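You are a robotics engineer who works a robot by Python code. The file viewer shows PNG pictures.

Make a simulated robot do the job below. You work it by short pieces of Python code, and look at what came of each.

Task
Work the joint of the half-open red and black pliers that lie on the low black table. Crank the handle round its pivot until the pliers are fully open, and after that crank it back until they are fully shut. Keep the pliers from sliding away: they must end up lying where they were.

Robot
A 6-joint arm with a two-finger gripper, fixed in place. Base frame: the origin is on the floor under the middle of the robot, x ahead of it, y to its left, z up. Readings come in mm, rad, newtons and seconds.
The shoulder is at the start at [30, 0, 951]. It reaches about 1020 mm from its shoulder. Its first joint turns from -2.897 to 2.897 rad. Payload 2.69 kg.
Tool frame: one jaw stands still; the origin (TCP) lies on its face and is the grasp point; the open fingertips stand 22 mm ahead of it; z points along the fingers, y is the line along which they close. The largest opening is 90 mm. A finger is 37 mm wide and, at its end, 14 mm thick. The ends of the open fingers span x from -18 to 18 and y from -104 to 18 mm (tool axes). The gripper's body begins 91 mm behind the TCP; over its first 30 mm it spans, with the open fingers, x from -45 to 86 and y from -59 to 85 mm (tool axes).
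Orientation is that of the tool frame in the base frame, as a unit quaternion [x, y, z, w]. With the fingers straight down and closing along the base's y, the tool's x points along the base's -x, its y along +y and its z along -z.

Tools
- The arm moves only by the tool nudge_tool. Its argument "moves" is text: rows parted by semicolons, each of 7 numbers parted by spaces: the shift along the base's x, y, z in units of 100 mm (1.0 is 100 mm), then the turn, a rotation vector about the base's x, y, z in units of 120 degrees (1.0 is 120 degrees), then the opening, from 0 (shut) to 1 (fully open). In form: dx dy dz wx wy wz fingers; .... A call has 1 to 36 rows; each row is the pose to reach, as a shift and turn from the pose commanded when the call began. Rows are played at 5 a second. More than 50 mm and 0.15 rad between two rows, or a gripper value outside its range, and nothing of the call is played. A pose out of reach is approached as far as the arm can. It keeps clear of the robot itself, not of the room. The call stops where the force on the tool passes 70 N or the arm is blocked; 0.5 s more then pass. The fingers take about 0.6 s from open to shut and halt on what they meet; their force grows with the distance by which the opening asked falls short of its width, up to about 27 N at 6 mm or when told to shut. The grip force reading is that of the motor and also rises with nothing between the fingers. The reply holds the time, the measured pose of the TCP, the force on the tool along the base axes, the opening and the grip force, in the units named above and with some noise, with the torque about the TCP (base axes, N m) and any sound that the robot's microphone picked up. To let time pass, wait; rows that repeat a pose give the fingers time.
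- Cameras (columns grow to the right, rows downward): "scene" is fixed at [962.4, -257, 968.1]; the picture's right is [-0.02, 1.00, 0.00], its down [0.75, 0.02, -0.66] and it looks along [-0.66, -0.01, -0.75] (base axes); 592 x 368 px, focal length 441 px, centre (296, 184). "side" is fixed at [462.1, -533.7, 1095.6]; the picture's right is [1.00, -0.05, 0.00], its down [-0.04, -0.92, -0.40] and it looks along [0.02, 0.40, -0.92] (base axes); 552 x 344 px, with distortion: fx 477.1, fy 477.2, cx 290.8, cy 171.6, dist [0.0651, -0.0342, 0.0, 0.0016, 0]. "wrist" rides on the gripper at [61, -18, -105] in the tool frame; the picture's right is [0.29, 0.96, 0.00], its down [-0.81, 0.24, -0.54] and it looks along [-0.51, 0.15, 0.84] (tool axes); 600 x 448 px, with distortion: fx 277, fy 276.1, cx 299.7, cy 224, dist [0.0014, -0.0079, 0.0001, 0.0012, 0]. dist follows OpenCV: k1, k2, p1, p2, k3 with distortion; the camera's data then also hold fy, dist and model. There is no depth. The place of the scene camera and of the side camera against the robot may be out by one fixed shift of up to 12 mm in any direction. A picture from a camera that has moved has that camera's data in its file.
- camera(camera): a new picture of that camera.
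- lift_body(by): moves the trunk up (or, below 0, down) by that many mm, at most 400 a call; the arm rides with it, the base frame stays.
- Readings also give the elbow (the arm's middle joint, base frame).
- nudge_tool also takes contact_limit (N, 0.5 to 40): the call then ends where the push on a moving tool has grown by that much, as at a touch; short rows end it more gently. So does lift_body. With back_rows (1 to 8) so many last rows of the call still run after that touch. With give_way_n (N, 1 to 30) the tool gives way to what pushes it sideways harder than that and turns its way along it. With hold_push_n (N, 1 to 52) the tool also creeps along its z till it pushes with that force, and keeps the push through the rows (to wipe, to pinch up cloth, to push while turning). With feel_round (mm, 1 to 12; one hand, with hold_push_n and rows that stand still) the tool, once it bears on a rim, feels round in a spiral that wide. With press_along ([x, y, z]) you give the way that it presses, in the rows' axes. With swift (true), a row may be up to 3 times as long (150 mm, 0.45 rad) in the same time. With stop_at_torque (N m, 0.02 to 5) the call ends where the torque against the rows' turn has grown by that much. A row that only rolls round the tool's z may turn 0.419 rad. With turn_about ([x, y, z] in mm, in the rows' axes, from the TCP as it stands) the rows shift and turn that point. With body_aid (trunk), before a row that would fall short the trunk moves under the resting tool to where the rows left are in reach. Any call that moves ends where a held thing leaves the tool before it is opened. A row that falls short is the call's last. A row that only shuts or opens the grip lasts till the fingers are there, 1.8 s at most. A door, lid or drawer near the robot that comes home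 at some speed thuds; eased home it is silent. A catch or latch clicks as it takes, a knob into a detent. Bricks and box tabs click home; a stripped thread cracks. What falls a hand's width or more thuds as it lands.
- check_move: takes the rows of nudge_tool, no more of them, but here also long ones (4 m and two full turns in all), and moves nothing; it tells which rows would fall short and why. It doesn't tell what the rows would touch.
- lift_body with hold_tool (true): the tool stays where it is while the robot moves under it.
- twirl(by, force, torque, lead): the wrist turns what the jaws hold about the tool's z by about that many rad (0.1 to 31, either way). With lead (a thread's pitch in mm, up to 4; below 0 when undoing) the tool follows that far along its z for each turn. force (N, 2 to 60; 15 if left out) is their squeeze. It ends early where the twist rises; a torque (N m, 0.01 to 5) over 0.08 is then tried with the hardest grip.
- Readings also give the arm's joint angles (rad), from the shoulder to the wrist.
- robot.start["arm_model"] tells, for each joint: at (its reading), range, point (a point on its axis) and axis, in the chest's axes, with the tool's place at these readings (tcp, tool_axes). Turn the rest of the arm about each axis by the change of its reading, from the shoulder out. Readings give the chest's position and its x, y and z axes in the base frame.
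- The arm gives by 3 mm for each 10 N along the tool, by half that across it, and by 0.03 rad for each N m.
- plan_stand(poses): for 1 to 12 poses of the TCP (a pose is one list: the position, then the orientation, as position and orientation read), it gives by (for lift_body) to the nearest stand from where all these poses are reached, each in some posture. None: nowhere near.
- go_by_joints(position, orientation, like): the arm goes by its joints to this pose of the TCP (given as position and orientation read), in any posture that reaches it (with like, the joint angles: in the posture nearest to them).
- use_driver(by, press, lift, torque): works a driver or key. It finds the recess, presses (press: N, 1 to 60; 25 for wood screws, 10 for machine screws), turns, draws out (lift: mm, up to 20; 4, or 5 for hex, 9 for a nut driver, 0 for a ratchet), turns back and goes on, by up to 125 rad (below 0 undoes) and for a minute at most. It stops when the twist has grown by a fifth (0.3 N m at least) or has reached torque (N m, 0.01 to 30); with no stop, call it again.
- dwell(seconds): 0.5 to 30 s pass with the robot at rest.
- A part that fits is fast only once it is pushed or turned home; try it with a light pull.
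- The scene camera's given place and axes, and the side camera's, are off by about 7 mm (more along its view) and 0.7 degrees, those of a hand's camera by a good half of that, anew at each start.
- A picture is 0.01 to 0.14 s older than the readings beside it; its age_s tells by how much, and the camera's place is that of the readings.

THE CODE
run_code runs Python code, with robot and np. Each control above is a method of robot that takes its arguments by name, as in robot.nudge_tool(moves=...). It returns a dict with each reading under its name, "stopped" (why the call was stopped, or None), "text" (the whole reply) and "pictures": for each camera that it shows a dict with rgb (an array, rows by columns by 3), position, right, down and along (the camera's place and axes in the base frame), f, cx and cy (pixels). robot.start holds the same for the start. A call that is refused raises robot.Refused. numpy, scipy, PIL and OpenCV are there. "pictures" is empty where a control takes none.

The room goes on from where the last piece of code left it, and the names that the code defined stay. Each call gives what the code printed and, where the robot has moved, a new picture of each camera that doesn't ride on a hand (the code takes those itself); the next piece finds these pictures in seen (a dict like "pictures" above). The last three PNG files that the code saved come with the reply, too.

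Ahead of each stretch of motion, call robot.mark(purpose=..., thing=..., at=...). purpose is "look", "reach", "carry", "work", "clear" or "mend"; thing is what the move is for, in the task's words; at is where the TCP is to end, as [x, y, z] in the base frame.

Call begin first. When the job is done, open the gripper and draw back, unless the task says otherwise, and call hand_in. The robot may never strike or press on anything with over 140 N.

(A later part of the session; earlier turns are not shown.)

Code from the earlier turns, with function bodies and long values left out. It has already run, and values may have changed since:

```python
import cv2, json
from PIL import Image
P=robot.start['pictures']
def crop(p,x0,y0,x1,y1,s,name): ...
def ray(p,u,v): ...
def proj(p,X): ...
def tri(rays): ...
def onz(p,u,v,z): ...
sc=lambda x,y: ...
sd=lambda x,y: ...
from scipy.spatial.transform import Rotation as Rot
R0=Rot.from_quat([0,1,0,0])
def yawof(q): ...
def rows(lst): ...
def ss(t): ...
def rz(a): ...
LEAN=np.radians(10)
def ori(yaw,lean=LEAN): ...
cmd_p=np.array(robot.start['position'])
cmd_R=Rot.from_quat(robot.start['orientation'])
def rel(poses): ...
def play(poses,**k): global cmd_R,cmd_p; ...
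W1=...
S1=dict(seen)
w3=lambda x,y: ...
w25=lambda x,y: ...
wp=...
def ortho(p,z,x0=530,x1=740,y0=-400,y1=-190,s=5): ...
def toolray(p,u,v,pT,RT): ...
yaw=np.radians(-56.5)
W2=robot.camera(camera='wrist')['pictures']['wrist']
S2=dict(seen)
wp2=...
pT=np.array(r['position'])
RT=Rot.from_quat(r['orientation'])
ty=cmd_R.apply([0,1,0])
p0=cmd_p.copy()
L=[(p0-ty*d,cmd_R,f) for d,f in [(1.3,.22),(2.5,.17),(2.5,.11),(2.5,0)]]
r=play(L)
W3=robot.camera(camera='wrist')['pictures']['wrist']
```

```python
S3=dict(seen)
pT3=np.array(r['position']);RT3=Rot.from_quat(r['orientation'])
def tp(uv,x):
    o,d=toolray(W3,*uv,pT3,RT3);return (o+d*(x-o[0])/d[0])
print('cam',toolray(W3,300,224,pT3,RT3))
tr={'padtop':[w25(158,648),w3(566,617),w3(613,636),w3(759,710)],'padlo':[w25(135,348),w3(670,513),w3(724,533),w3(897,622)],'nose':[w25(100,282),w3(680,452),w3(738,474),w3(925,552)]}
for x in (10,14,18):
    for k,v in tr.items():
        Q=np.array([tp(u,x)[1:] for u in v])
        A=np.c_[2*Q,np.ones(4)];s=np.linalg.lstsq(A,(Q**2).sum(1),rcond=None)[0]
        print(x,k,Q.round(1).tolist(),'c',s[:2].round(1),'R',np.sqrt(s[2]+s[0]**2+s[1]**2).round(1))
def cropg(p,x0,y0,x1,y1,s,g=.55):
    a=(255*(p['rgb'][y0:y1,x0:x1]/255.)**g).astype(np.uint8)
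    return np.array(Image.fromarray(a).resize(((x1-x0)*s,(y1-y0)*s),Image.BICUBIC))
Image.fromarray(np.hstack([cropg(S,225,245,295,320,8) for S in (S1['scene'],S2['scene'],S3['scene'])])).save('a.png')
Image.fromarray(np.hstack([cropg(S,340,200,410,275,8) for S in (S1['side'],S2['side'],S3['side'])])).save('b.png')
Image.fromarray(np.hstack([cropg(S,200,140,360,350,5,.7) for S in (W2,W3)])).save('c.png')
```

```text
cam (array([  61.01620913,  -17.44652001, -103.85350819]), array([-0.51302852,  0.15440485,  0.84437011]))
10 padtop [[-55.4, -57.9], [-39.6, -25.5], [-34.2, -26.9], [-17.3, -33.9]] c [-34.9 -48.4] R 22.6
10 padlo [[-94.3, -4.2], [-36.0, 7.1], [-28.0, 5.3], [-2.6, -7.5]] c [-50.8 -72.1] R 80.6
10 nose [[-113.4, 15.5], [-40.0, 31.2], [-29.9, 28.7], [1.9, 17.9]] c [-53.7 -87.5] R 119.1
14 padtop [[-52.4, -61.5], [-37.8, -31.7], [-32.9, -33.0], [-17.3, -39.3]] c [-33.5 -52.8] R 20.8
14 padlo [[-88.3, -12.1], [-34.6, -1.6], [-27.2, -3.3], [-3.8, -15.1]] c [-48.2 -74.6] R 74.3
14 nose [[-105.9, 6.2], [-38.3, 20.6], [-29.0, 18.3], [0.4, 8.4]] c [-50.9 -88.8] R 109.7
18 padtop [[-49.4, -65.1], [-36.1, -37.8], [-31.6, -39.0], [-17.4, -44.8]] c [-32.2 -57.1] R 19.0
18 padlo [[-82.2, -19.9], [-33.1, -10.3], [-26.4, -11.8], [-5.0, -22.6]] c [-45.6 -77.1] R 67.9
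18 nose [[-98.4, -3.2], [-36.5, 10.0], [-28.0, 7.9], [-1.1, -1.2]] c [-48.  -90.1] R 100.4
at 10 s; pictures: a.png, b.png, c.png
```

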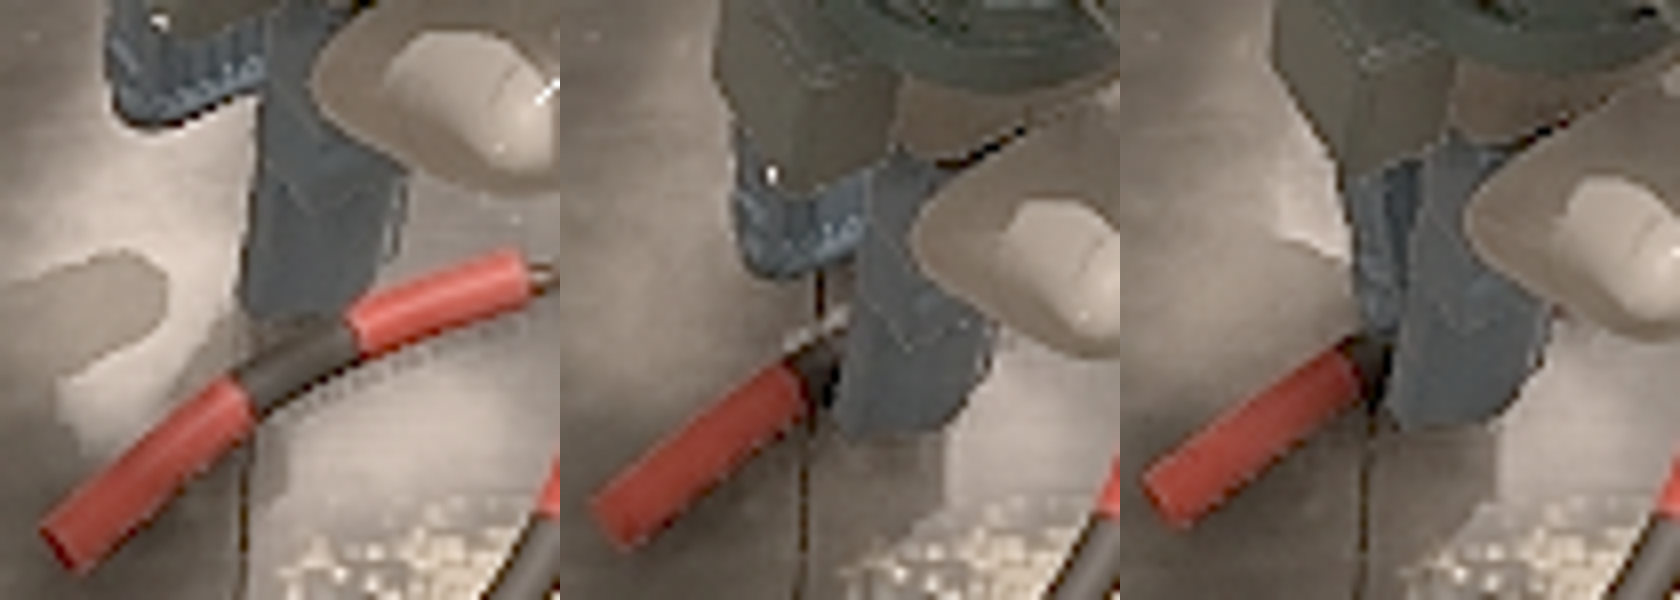

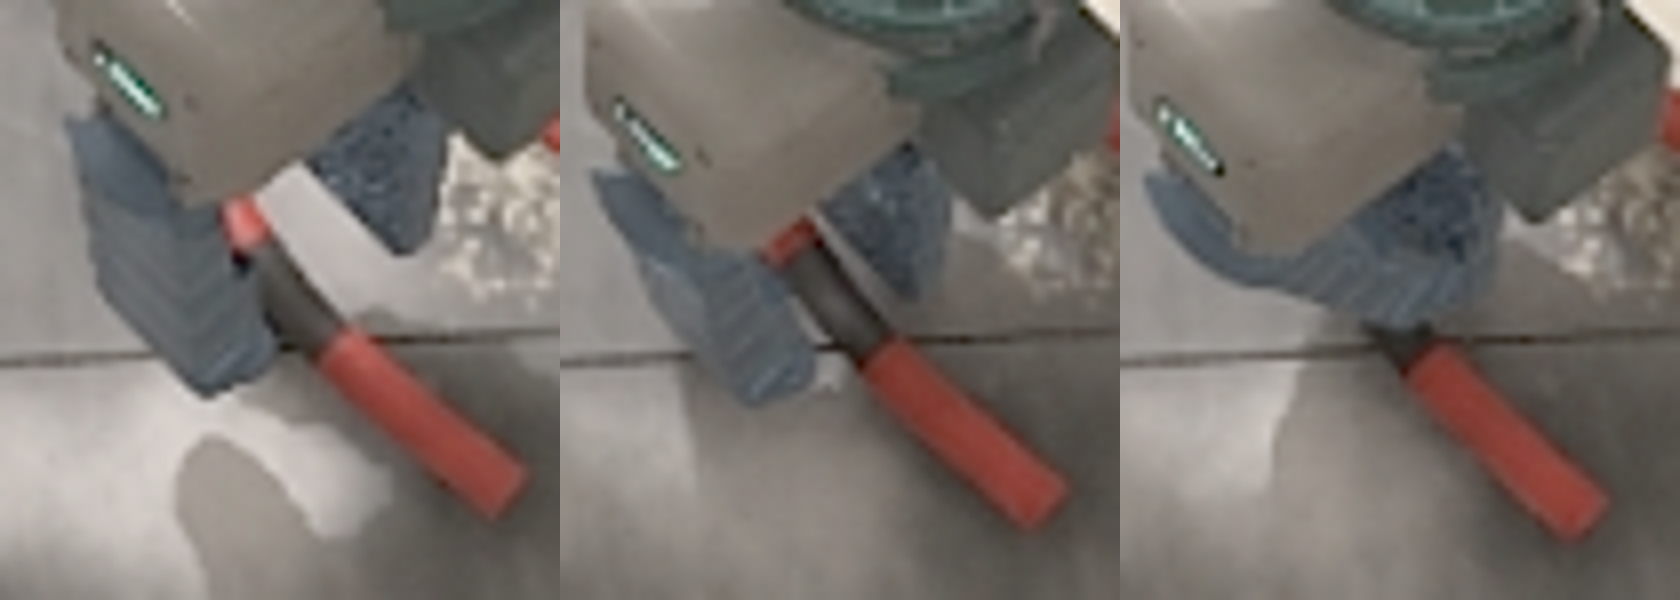

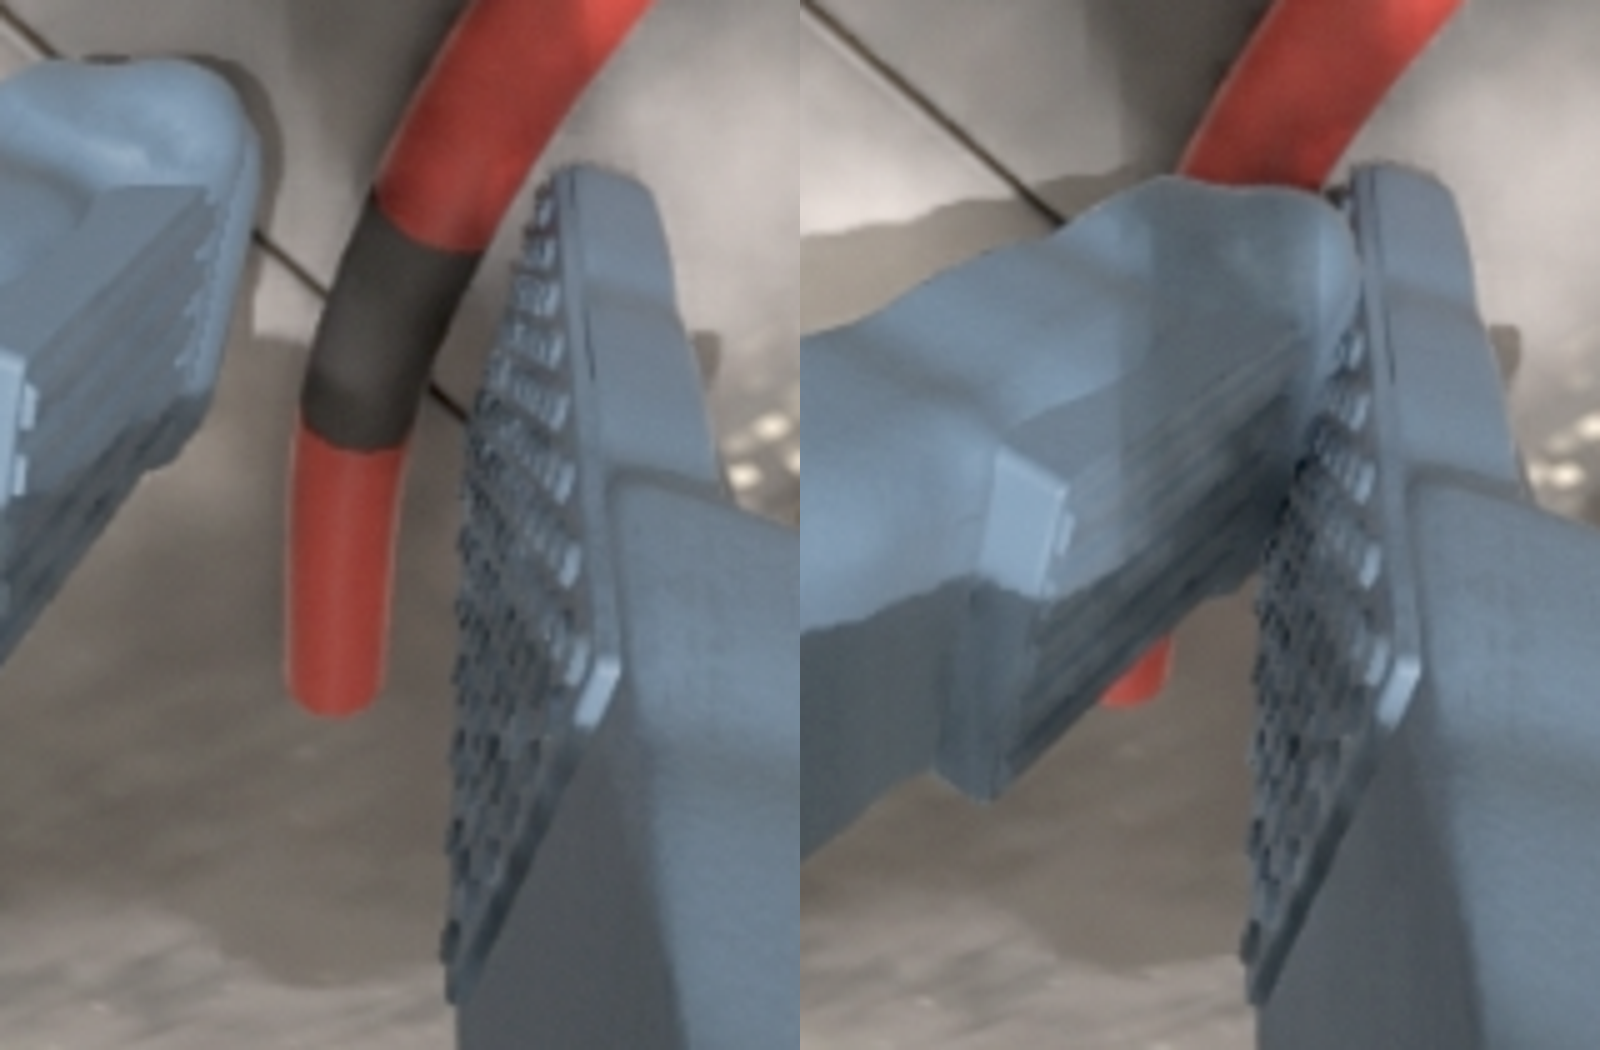

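```python
c5=lambda x,y:(200+(x%800+.5)/5-.5,140+(y+.5)/5-.5)
def sym(a,b,dx=0):
    o,d1=toolray(W3,*a,pT3,RT3);_,d2=toolray(W3,*b,pT3,RT3)
    o=o+[dx,0,0]
    t=-2*o[0]/(d1[0]/d1[2]+d2[0]/d2[2])
    return (o+d1*t/d1[2]).round(1),(o+d2*t/d2[2]).round(1)
for dx in (-3,0,3):
  print('dx',dx)
  for nm,a,b in [('fixpadtop',c5(600,655),c5(448,1000)),('fixtip',c5(557,168),c5(470,425)),('movpadtop0',c5(1068,483),c5(995,798)),('movpadtop24',w3(613,636),w3(596,826)),('movpadlo24',c5(210,187),c5(160,410)),('nose24',c5(255,125),c5(205,420))]:
    print(nm,*sym(a,b,dx))
for k,uv in {'A1':c5(428,222),'A2':c5(354,433),'A0':w3(999,337)}.items():
    for z in (305,307): print(k,z,RT.inv().apply(onz(W2,*uv,z)-pT).round(1))
Image.fromarray(np.hstack([cropg(P['scene'],130,0,240,60,10)])).save('a.png')
```

```text
dx -3
fixpadtop [ 14.5   0.7 -51.7] [-14.5   0.9 -51.7]
fixtip [14.3  0.9 13.1] [-14.3   1.   13.1]
movpadtop0 [ 12.8 -17.2 -41.8] [-12.8 -16.8 -41.8]
movpadtop24 [ 12.6 -32.4 -35.3] [-12.6 -31.5 -35.3]
movpadlo24 [ 10.8 -27.1  -2.5] [-10.8 -27.5  -2.5]
nose24 [ 14.5 -25.1   3.2] [-14.5 -24.    3.2]
dx 0
fixpadtop [ 15.3   1.7 -49. ] [-15.3   1.8 -49. ]
fixtip [15.   1.9 19.1] [-15.    1.9  19.1]
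movpadtop0 [ 13.5 -17.2 -38.5] [-13.5 -16.8 -38.5]
movpadtop24 [ 13.2 -33.1 -31.8] [-13.2 -32.3 -31.8]
movpadlo24 [ 11.4 -27.6   2.8] [-11.4 -28.1   2.8]
nose24 [ 15.3 -25.5   8.7] [-15.3 -24.3   8.7]
dx 3
fixpadtop [ 16.    2.6 -46.4] [-16.    2.7 -46.4]
fixtip [15.7  2.8 25.1] [-15.7   2.9  25.1]
movpadtop0 [ 14.2 -17.2 -35.3] [-14.2 -16.7 -35.3]
movpadtop24 [ 13.9 -33.9 -28.2] [-13.9 -33.  -28.2]
movpadlo24 [ 12.  -28.1   8. ] [-12.  -28.6   8. ]
nose24 [ 16.1 -25.9  14.2] [-16.1 -24.7  14.2]
A1 305 [ 8.8 -8.7 13.4]
A1 307 [ 9.7 -8.8 11.2]
A2 305 [-19.2  -9.5  18.2]
A2 307 [-17.7  -9.7  16. ]
A0 305 [45.6  0.4  7. ]
A0 307 [45.9  0.1  5. ]
at 10 s; pictures: a.png
```

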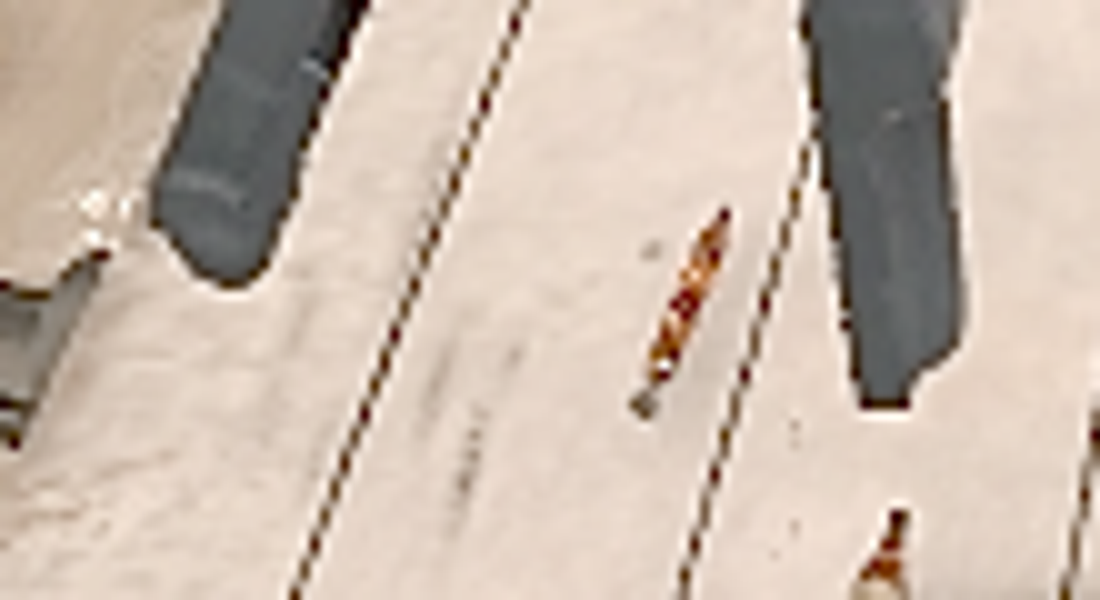

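```python
print(W1['position'],W2['position'],W3['position'])
g_=lambda a:(255*(a/255.)**.7).astype(np.uint8)
Image.fromarray(np.hstack([g_(ortho(W1,300,575,645,-385,-305,12)),g_(ortho(W2,300,575,645,-360,-280,12))])).save('a.png')
```

```text
[ 565.1 -251.6  461.6] [ 568.4 -245.   412.5] [ 565.3 -245.9  410.8]
at 10 s; pictures: a.png
```

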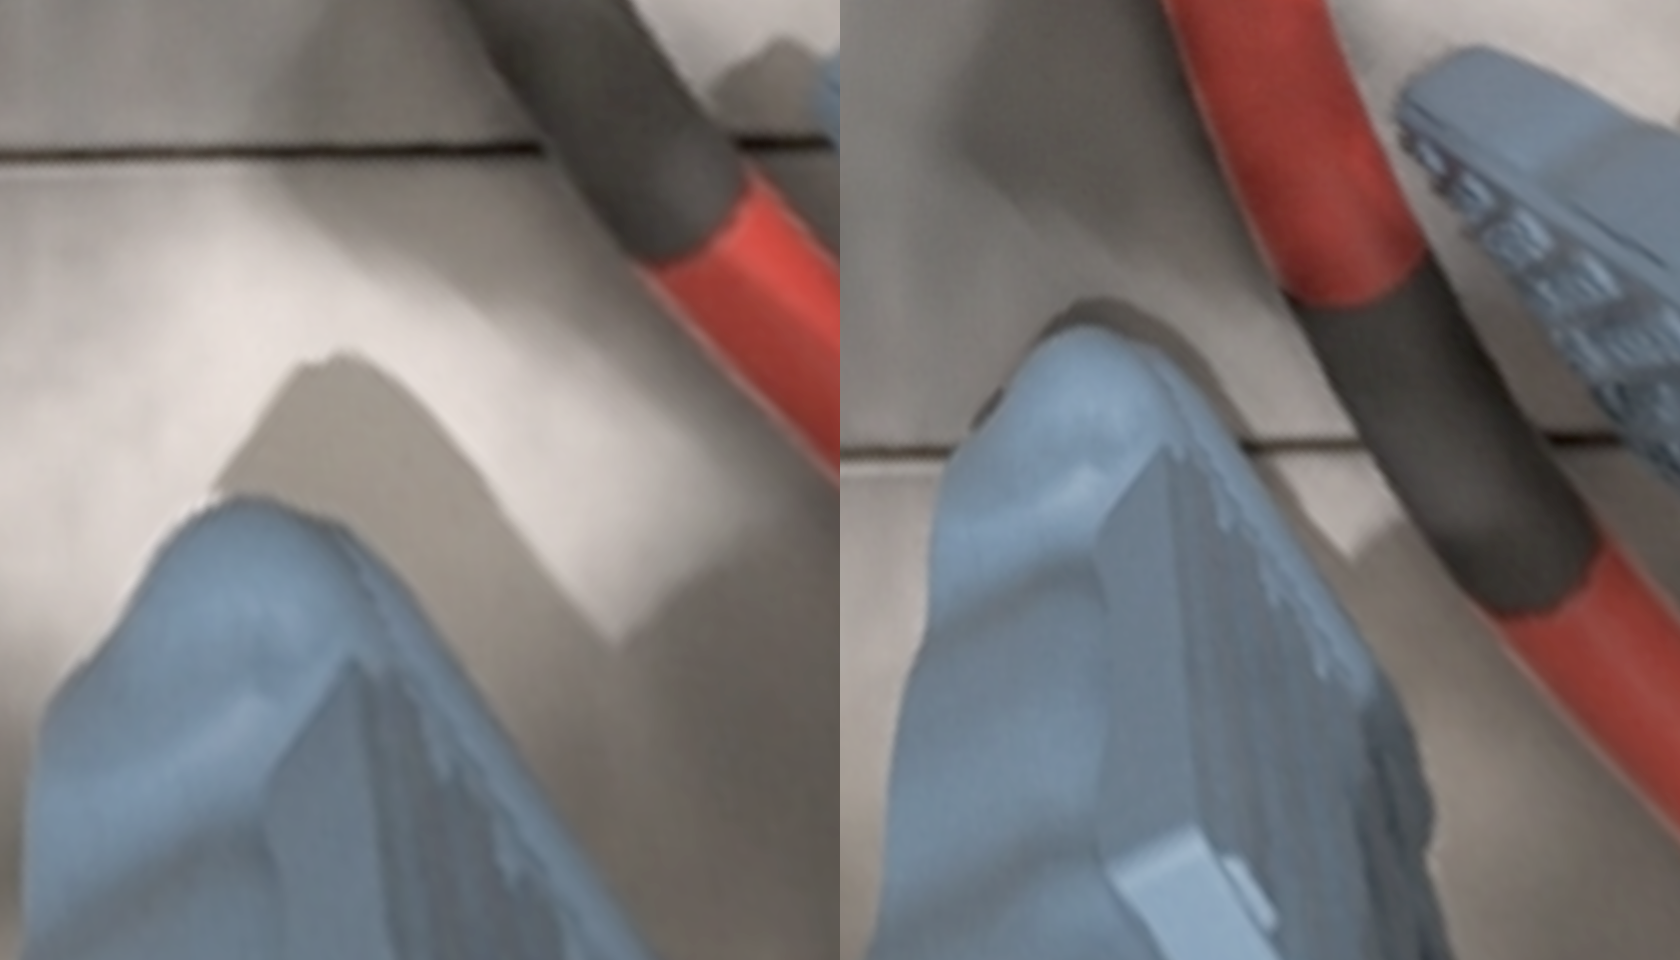

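```python
def ori2(yaw,lean,tilt): return rz(yaw)*Rot.from_rotvec([0,-lean,0])*Rot.from_rotvec([tilt,0,0])*R0
TIP=np.array([0,0,22.])
tip0=cmd_p+cmd_R.apply(TIP)
yaw0=yaw;yaw=np.radians(-59.5)
LE,TI=np.radians(2),np.radians(18)
print('tool z',ori2(yaw,LE,TI).apply([0,0,1]),'tool y',ori2(yaw,LE,TI).apply([0,1,0]))
n=rz(yaw).apply([0,1,0])
L=[(cmd_p+[0,0,.5],cmd_R,.2),(cmd_p+[0,0,1],cmd_R,.2)]
for i in range(1,7):
    s=ss(i/6);R=ori2(yaw0+(yaw-yaw0)*s,LEAN+(LE-LEAN)*s,TI*s)
    L.append((tip0+n*1.5*s+[0,0,1-s]-R.apply(TIP),R,.2))
piv=np.array([594.,-238,0])
pe,Re=L[-1][:2]
t=robot.check_move(moves=rel(L+[(piv+rz(np.radians(a)).apply(pe-piv)-[0,0,3],rz(np.radians(a))*Re,.2) for a in (-15,-30,0,15,20)]))['text'];print(t)
if 'every row' in t and ori2(yaw,LE,TI).apply([0,1,0])[2]>0:
    robot.mark(purpose='mend',thing='handle of the red and black pliers',at=[float(v) for v in pe.round(1)])
    r=play(L,contact_limit=4)
    W4=robot.camera(camera='wrist')['pictures']['wrist']
    Image.fromarray(W4['rgb']).resize((1800,1344),Image.BICUBIC).save('a.png')
    Image.fromarray(ortho(W4,307)).save('c.png')
```

```text
tool z [ 0.28310396  0.12823931 -0.95047716] tool y [0.81398446 0.49198994 0.30882875]
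every row is in reach
time: 12.8
position: [620.9, -307.5, 318.0]
orientation: [0.487, 0.859, 0.127, 0.091]
ft_force: [0.1, 0.0, -1.2]
ft_torque: [-0.04, 0.02, 0.05]
width: 18.0
grasp_force: 0.1
joint angles: [0.572, 1.728, 0.0, 0.871, 0.648, 0.445, -0.117]
elbow: [362.1, -214.5, 850.2]
joints allow a turn about the tool's z of: [3.142, -2.793]
trunk travel left (down, up): [-19.0, 521.0]
chest position: [3.7, -2.4, 950.5]
chest axes: [[1.0, 0.0, -0.0035], [0.0, 1.0, 0.002], [0.0035, -0.002, 1.0]]
cmd [ 621.7 -308.3  317.4] rot err deg [0.05 0.16 0.1 ]
at 13 s; pictures: scene, side, a.png, c.png
```

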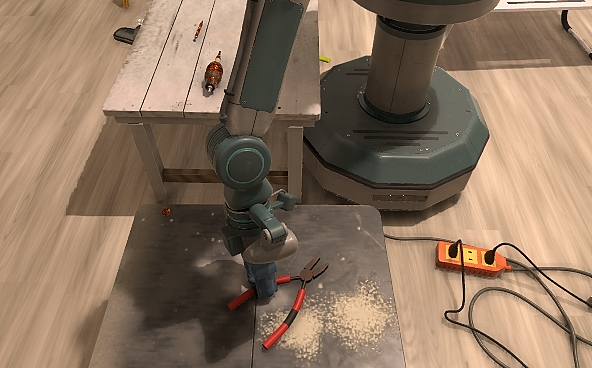

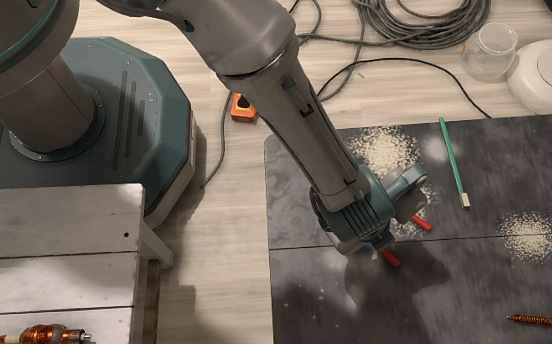

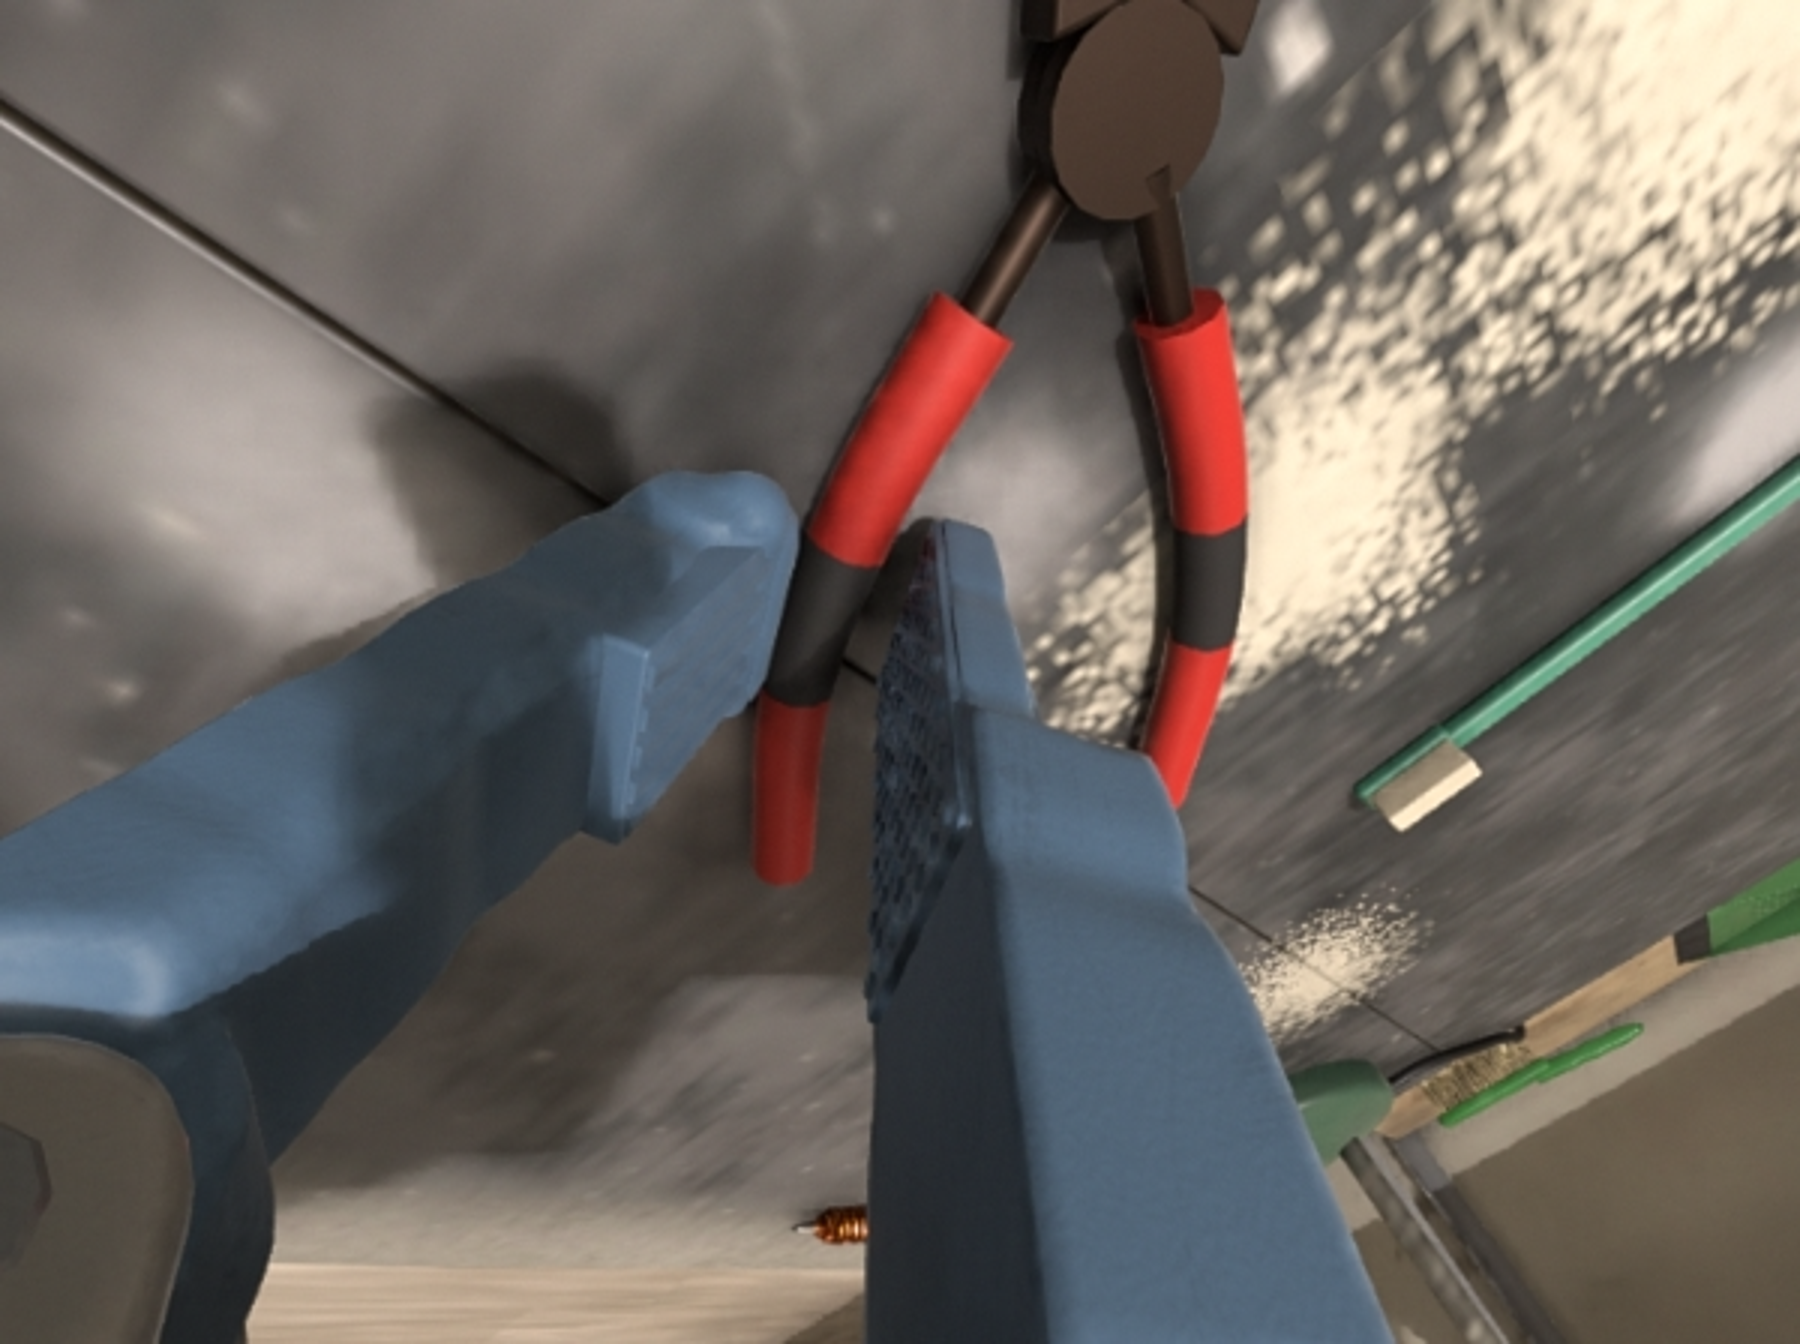

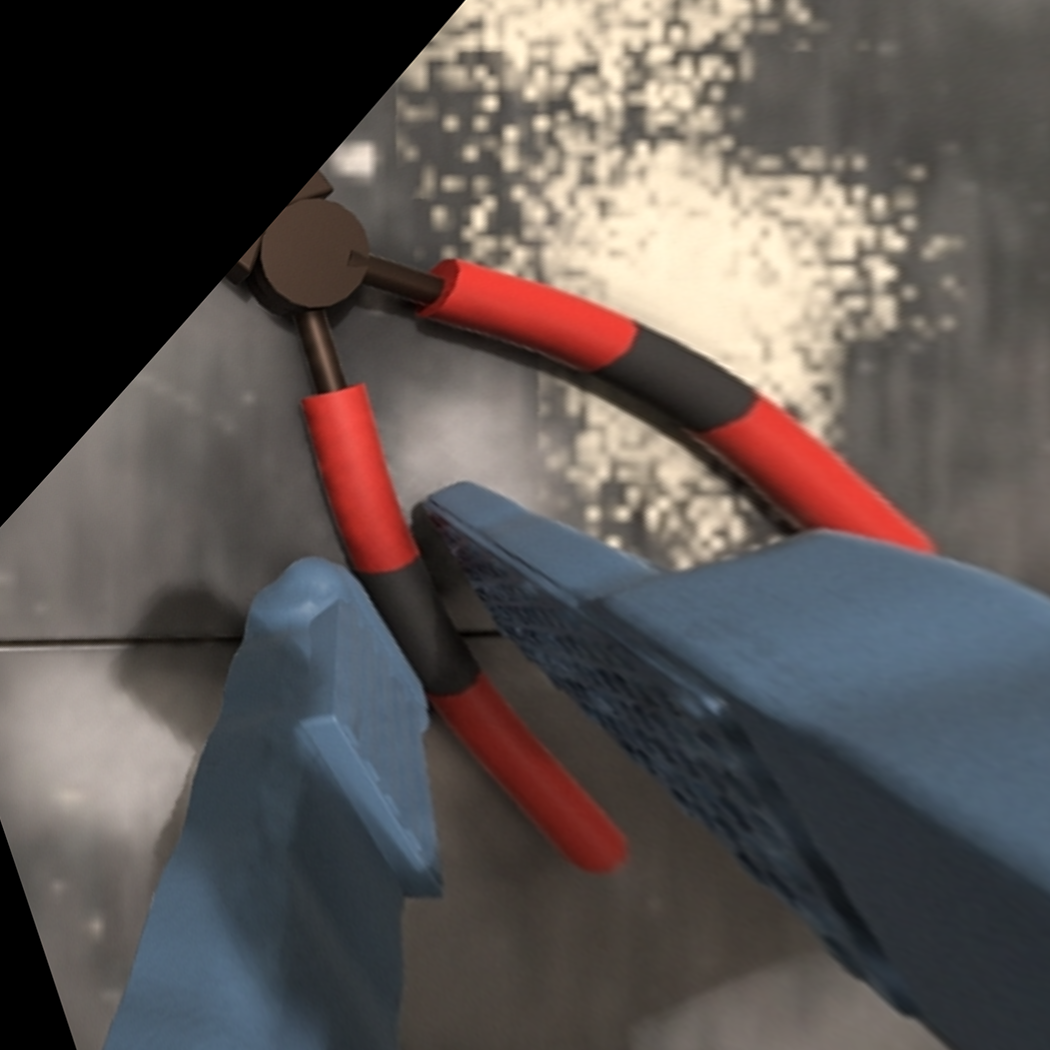

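```python
S4=dict(seen)
p0=cmd_p.copy()
robot.mark(purpose='reach',thing='handle of the red and black pliers',at=[float(v) for v in (p0-1.5*n-[0,0,5]).round(1)])
L=[(p0-n*1.5*min(1,i/2)-[0,0,.8*i],cmd_R,.2) for i in range(1,13)]
r=play(L,contact_limit=2.5)
W5=robot.camera(camera='wrist')['pictures']['wrist']
Image.fromarray(W5['rgb']).resize((1800,1344),Image.BICUBIC).save('a.png')
```

```text
time: 14.8
position: [619.7, -307.6, 313.6]
orientation: [0.487, 0.859, 0.126, 0.091]
ft_force: [0.4, 0.0, -0.6]
ft_torque: [-0.02, 0.0, 0.01]
width: 18.0
grasp_force: 0.1
joint angles: [0.574, 1.738, 0.0, 0.86, 0.646, 0.447, -0.117]
elbow: [359.8, -217.1, 843.4]
joints allow a turn about the tool's z of: [3.142, -2.793]
trunk travel left (down, up): [-19.0, 521.0]
chest position: [3.7, -2.4, 950.5]
chest axes: [[1.0, 0.0, -0.0035], [0.0, 1.0, 0.002], [0.0035, -0.002, 1.0]]
stopped in row 8: the force on the tool changed by as much as was asked; the commanded pose now lies on the row's line, as far along as the tool got
cmd [ 619.7 -307.6  313.6] rot err deg [0. 0. 0.]
at 15 s; pictures: scene, side, a.png
```

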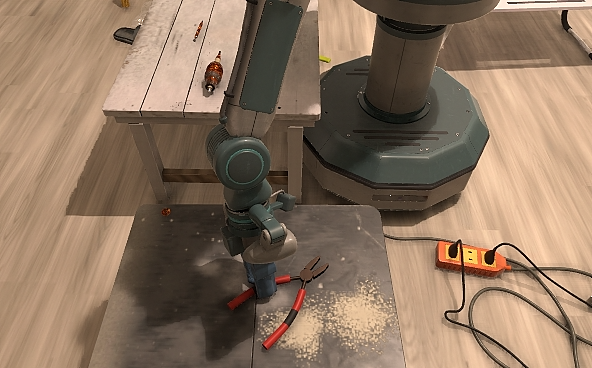

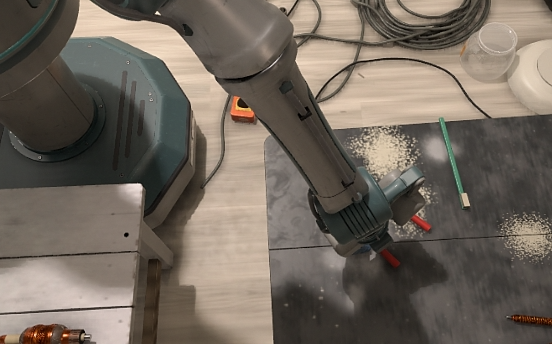

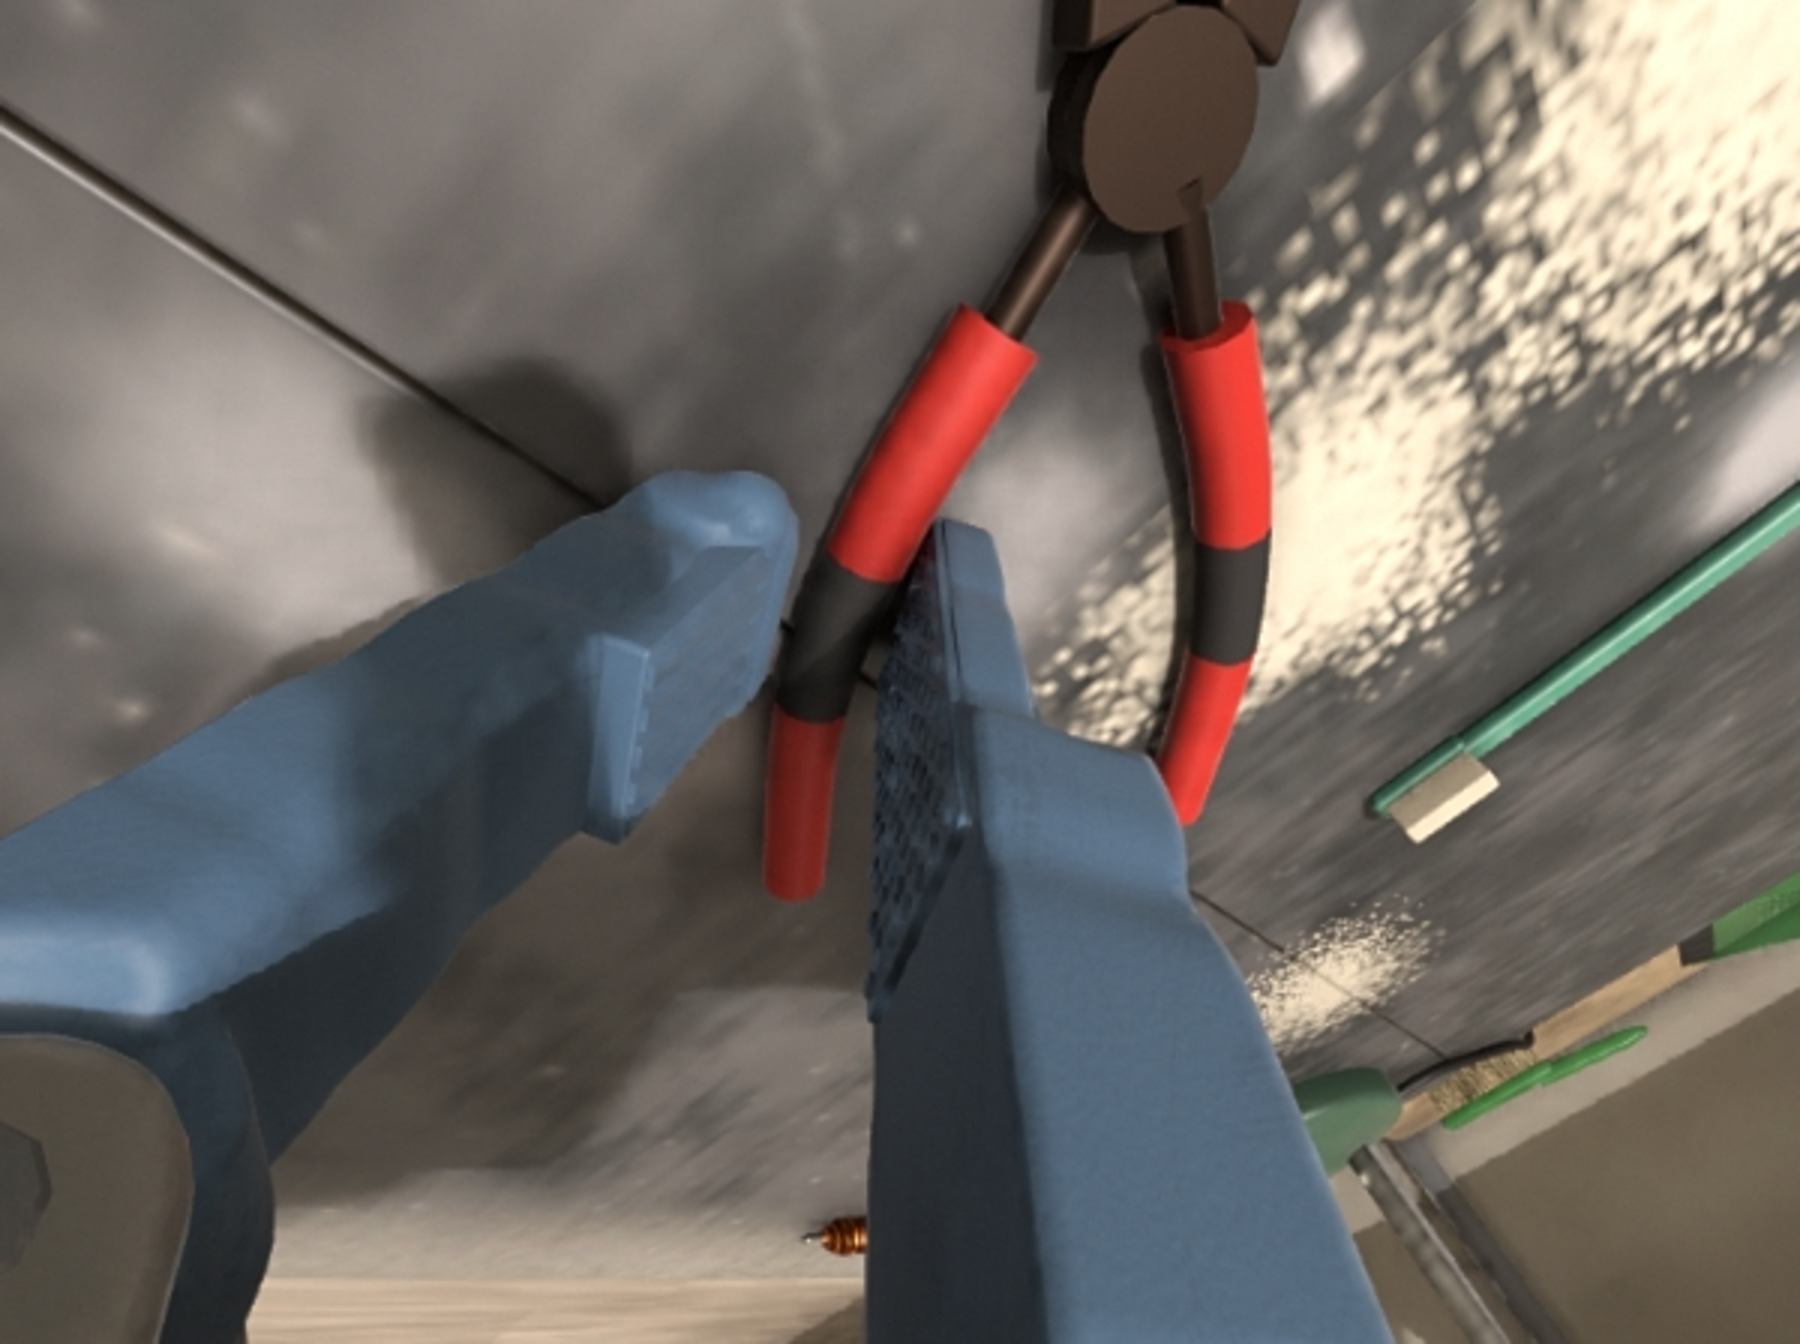

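```python
cmd_p=np.r_[(p0-1.5*n)[:2],313.6];cmd_R=ori2(yaw,LE,TI)
r=play([(cmd_p,cmd_R,.10)]*2)
def look(name):
    W=robot.camera(camera='wrist')['pictures']['wrist'];S=robot.camera(camera='scene')['pictures']['scene']
    Image.fromarray(W['rgb']).resize((1800,1344),Image.BICUBIC).save('a.png')
    crop(S,220,240,350,360,8,'b.png')
    hist[name]=(W,S,r);return W,S
hist={}
W6,S6=look('grip')
```

```text
time: 15.6
position: [619.6, -307.3, 314.0]
orientation: [0.487, 0.859, 0.126, 0.091]
ft_force: [1.1, -0.4, 1.0]
mean force: [0.51, -0.13, 0.16]
ft_torque: [-0.01, 0.01, 0.0]
width: 8.3
grasp_force: 1.0
joint angles: [0.574, 1.737, 0.0, 0.862, 0.646, 0.447, -0.117]
elbow: [360.0, -214.5, 841.7]
joints allow a turn about the tool's z of: [3.142, -2.793]
trunk travel left (down, up): [-19.0, 521.0]
chest position: [3.7, -2.4, 950.5]
chest axes: [[1.0, 0.0, -0.0035], [0.0, 1.0, 0.002], [0.0035, -0.002, 1.0]]
cmd [ 620.4 -309.1  313.6] rot err deg [-0.04  0.22  0.09]
at 16 s; pictures: scene, side, a.png, b.png
```

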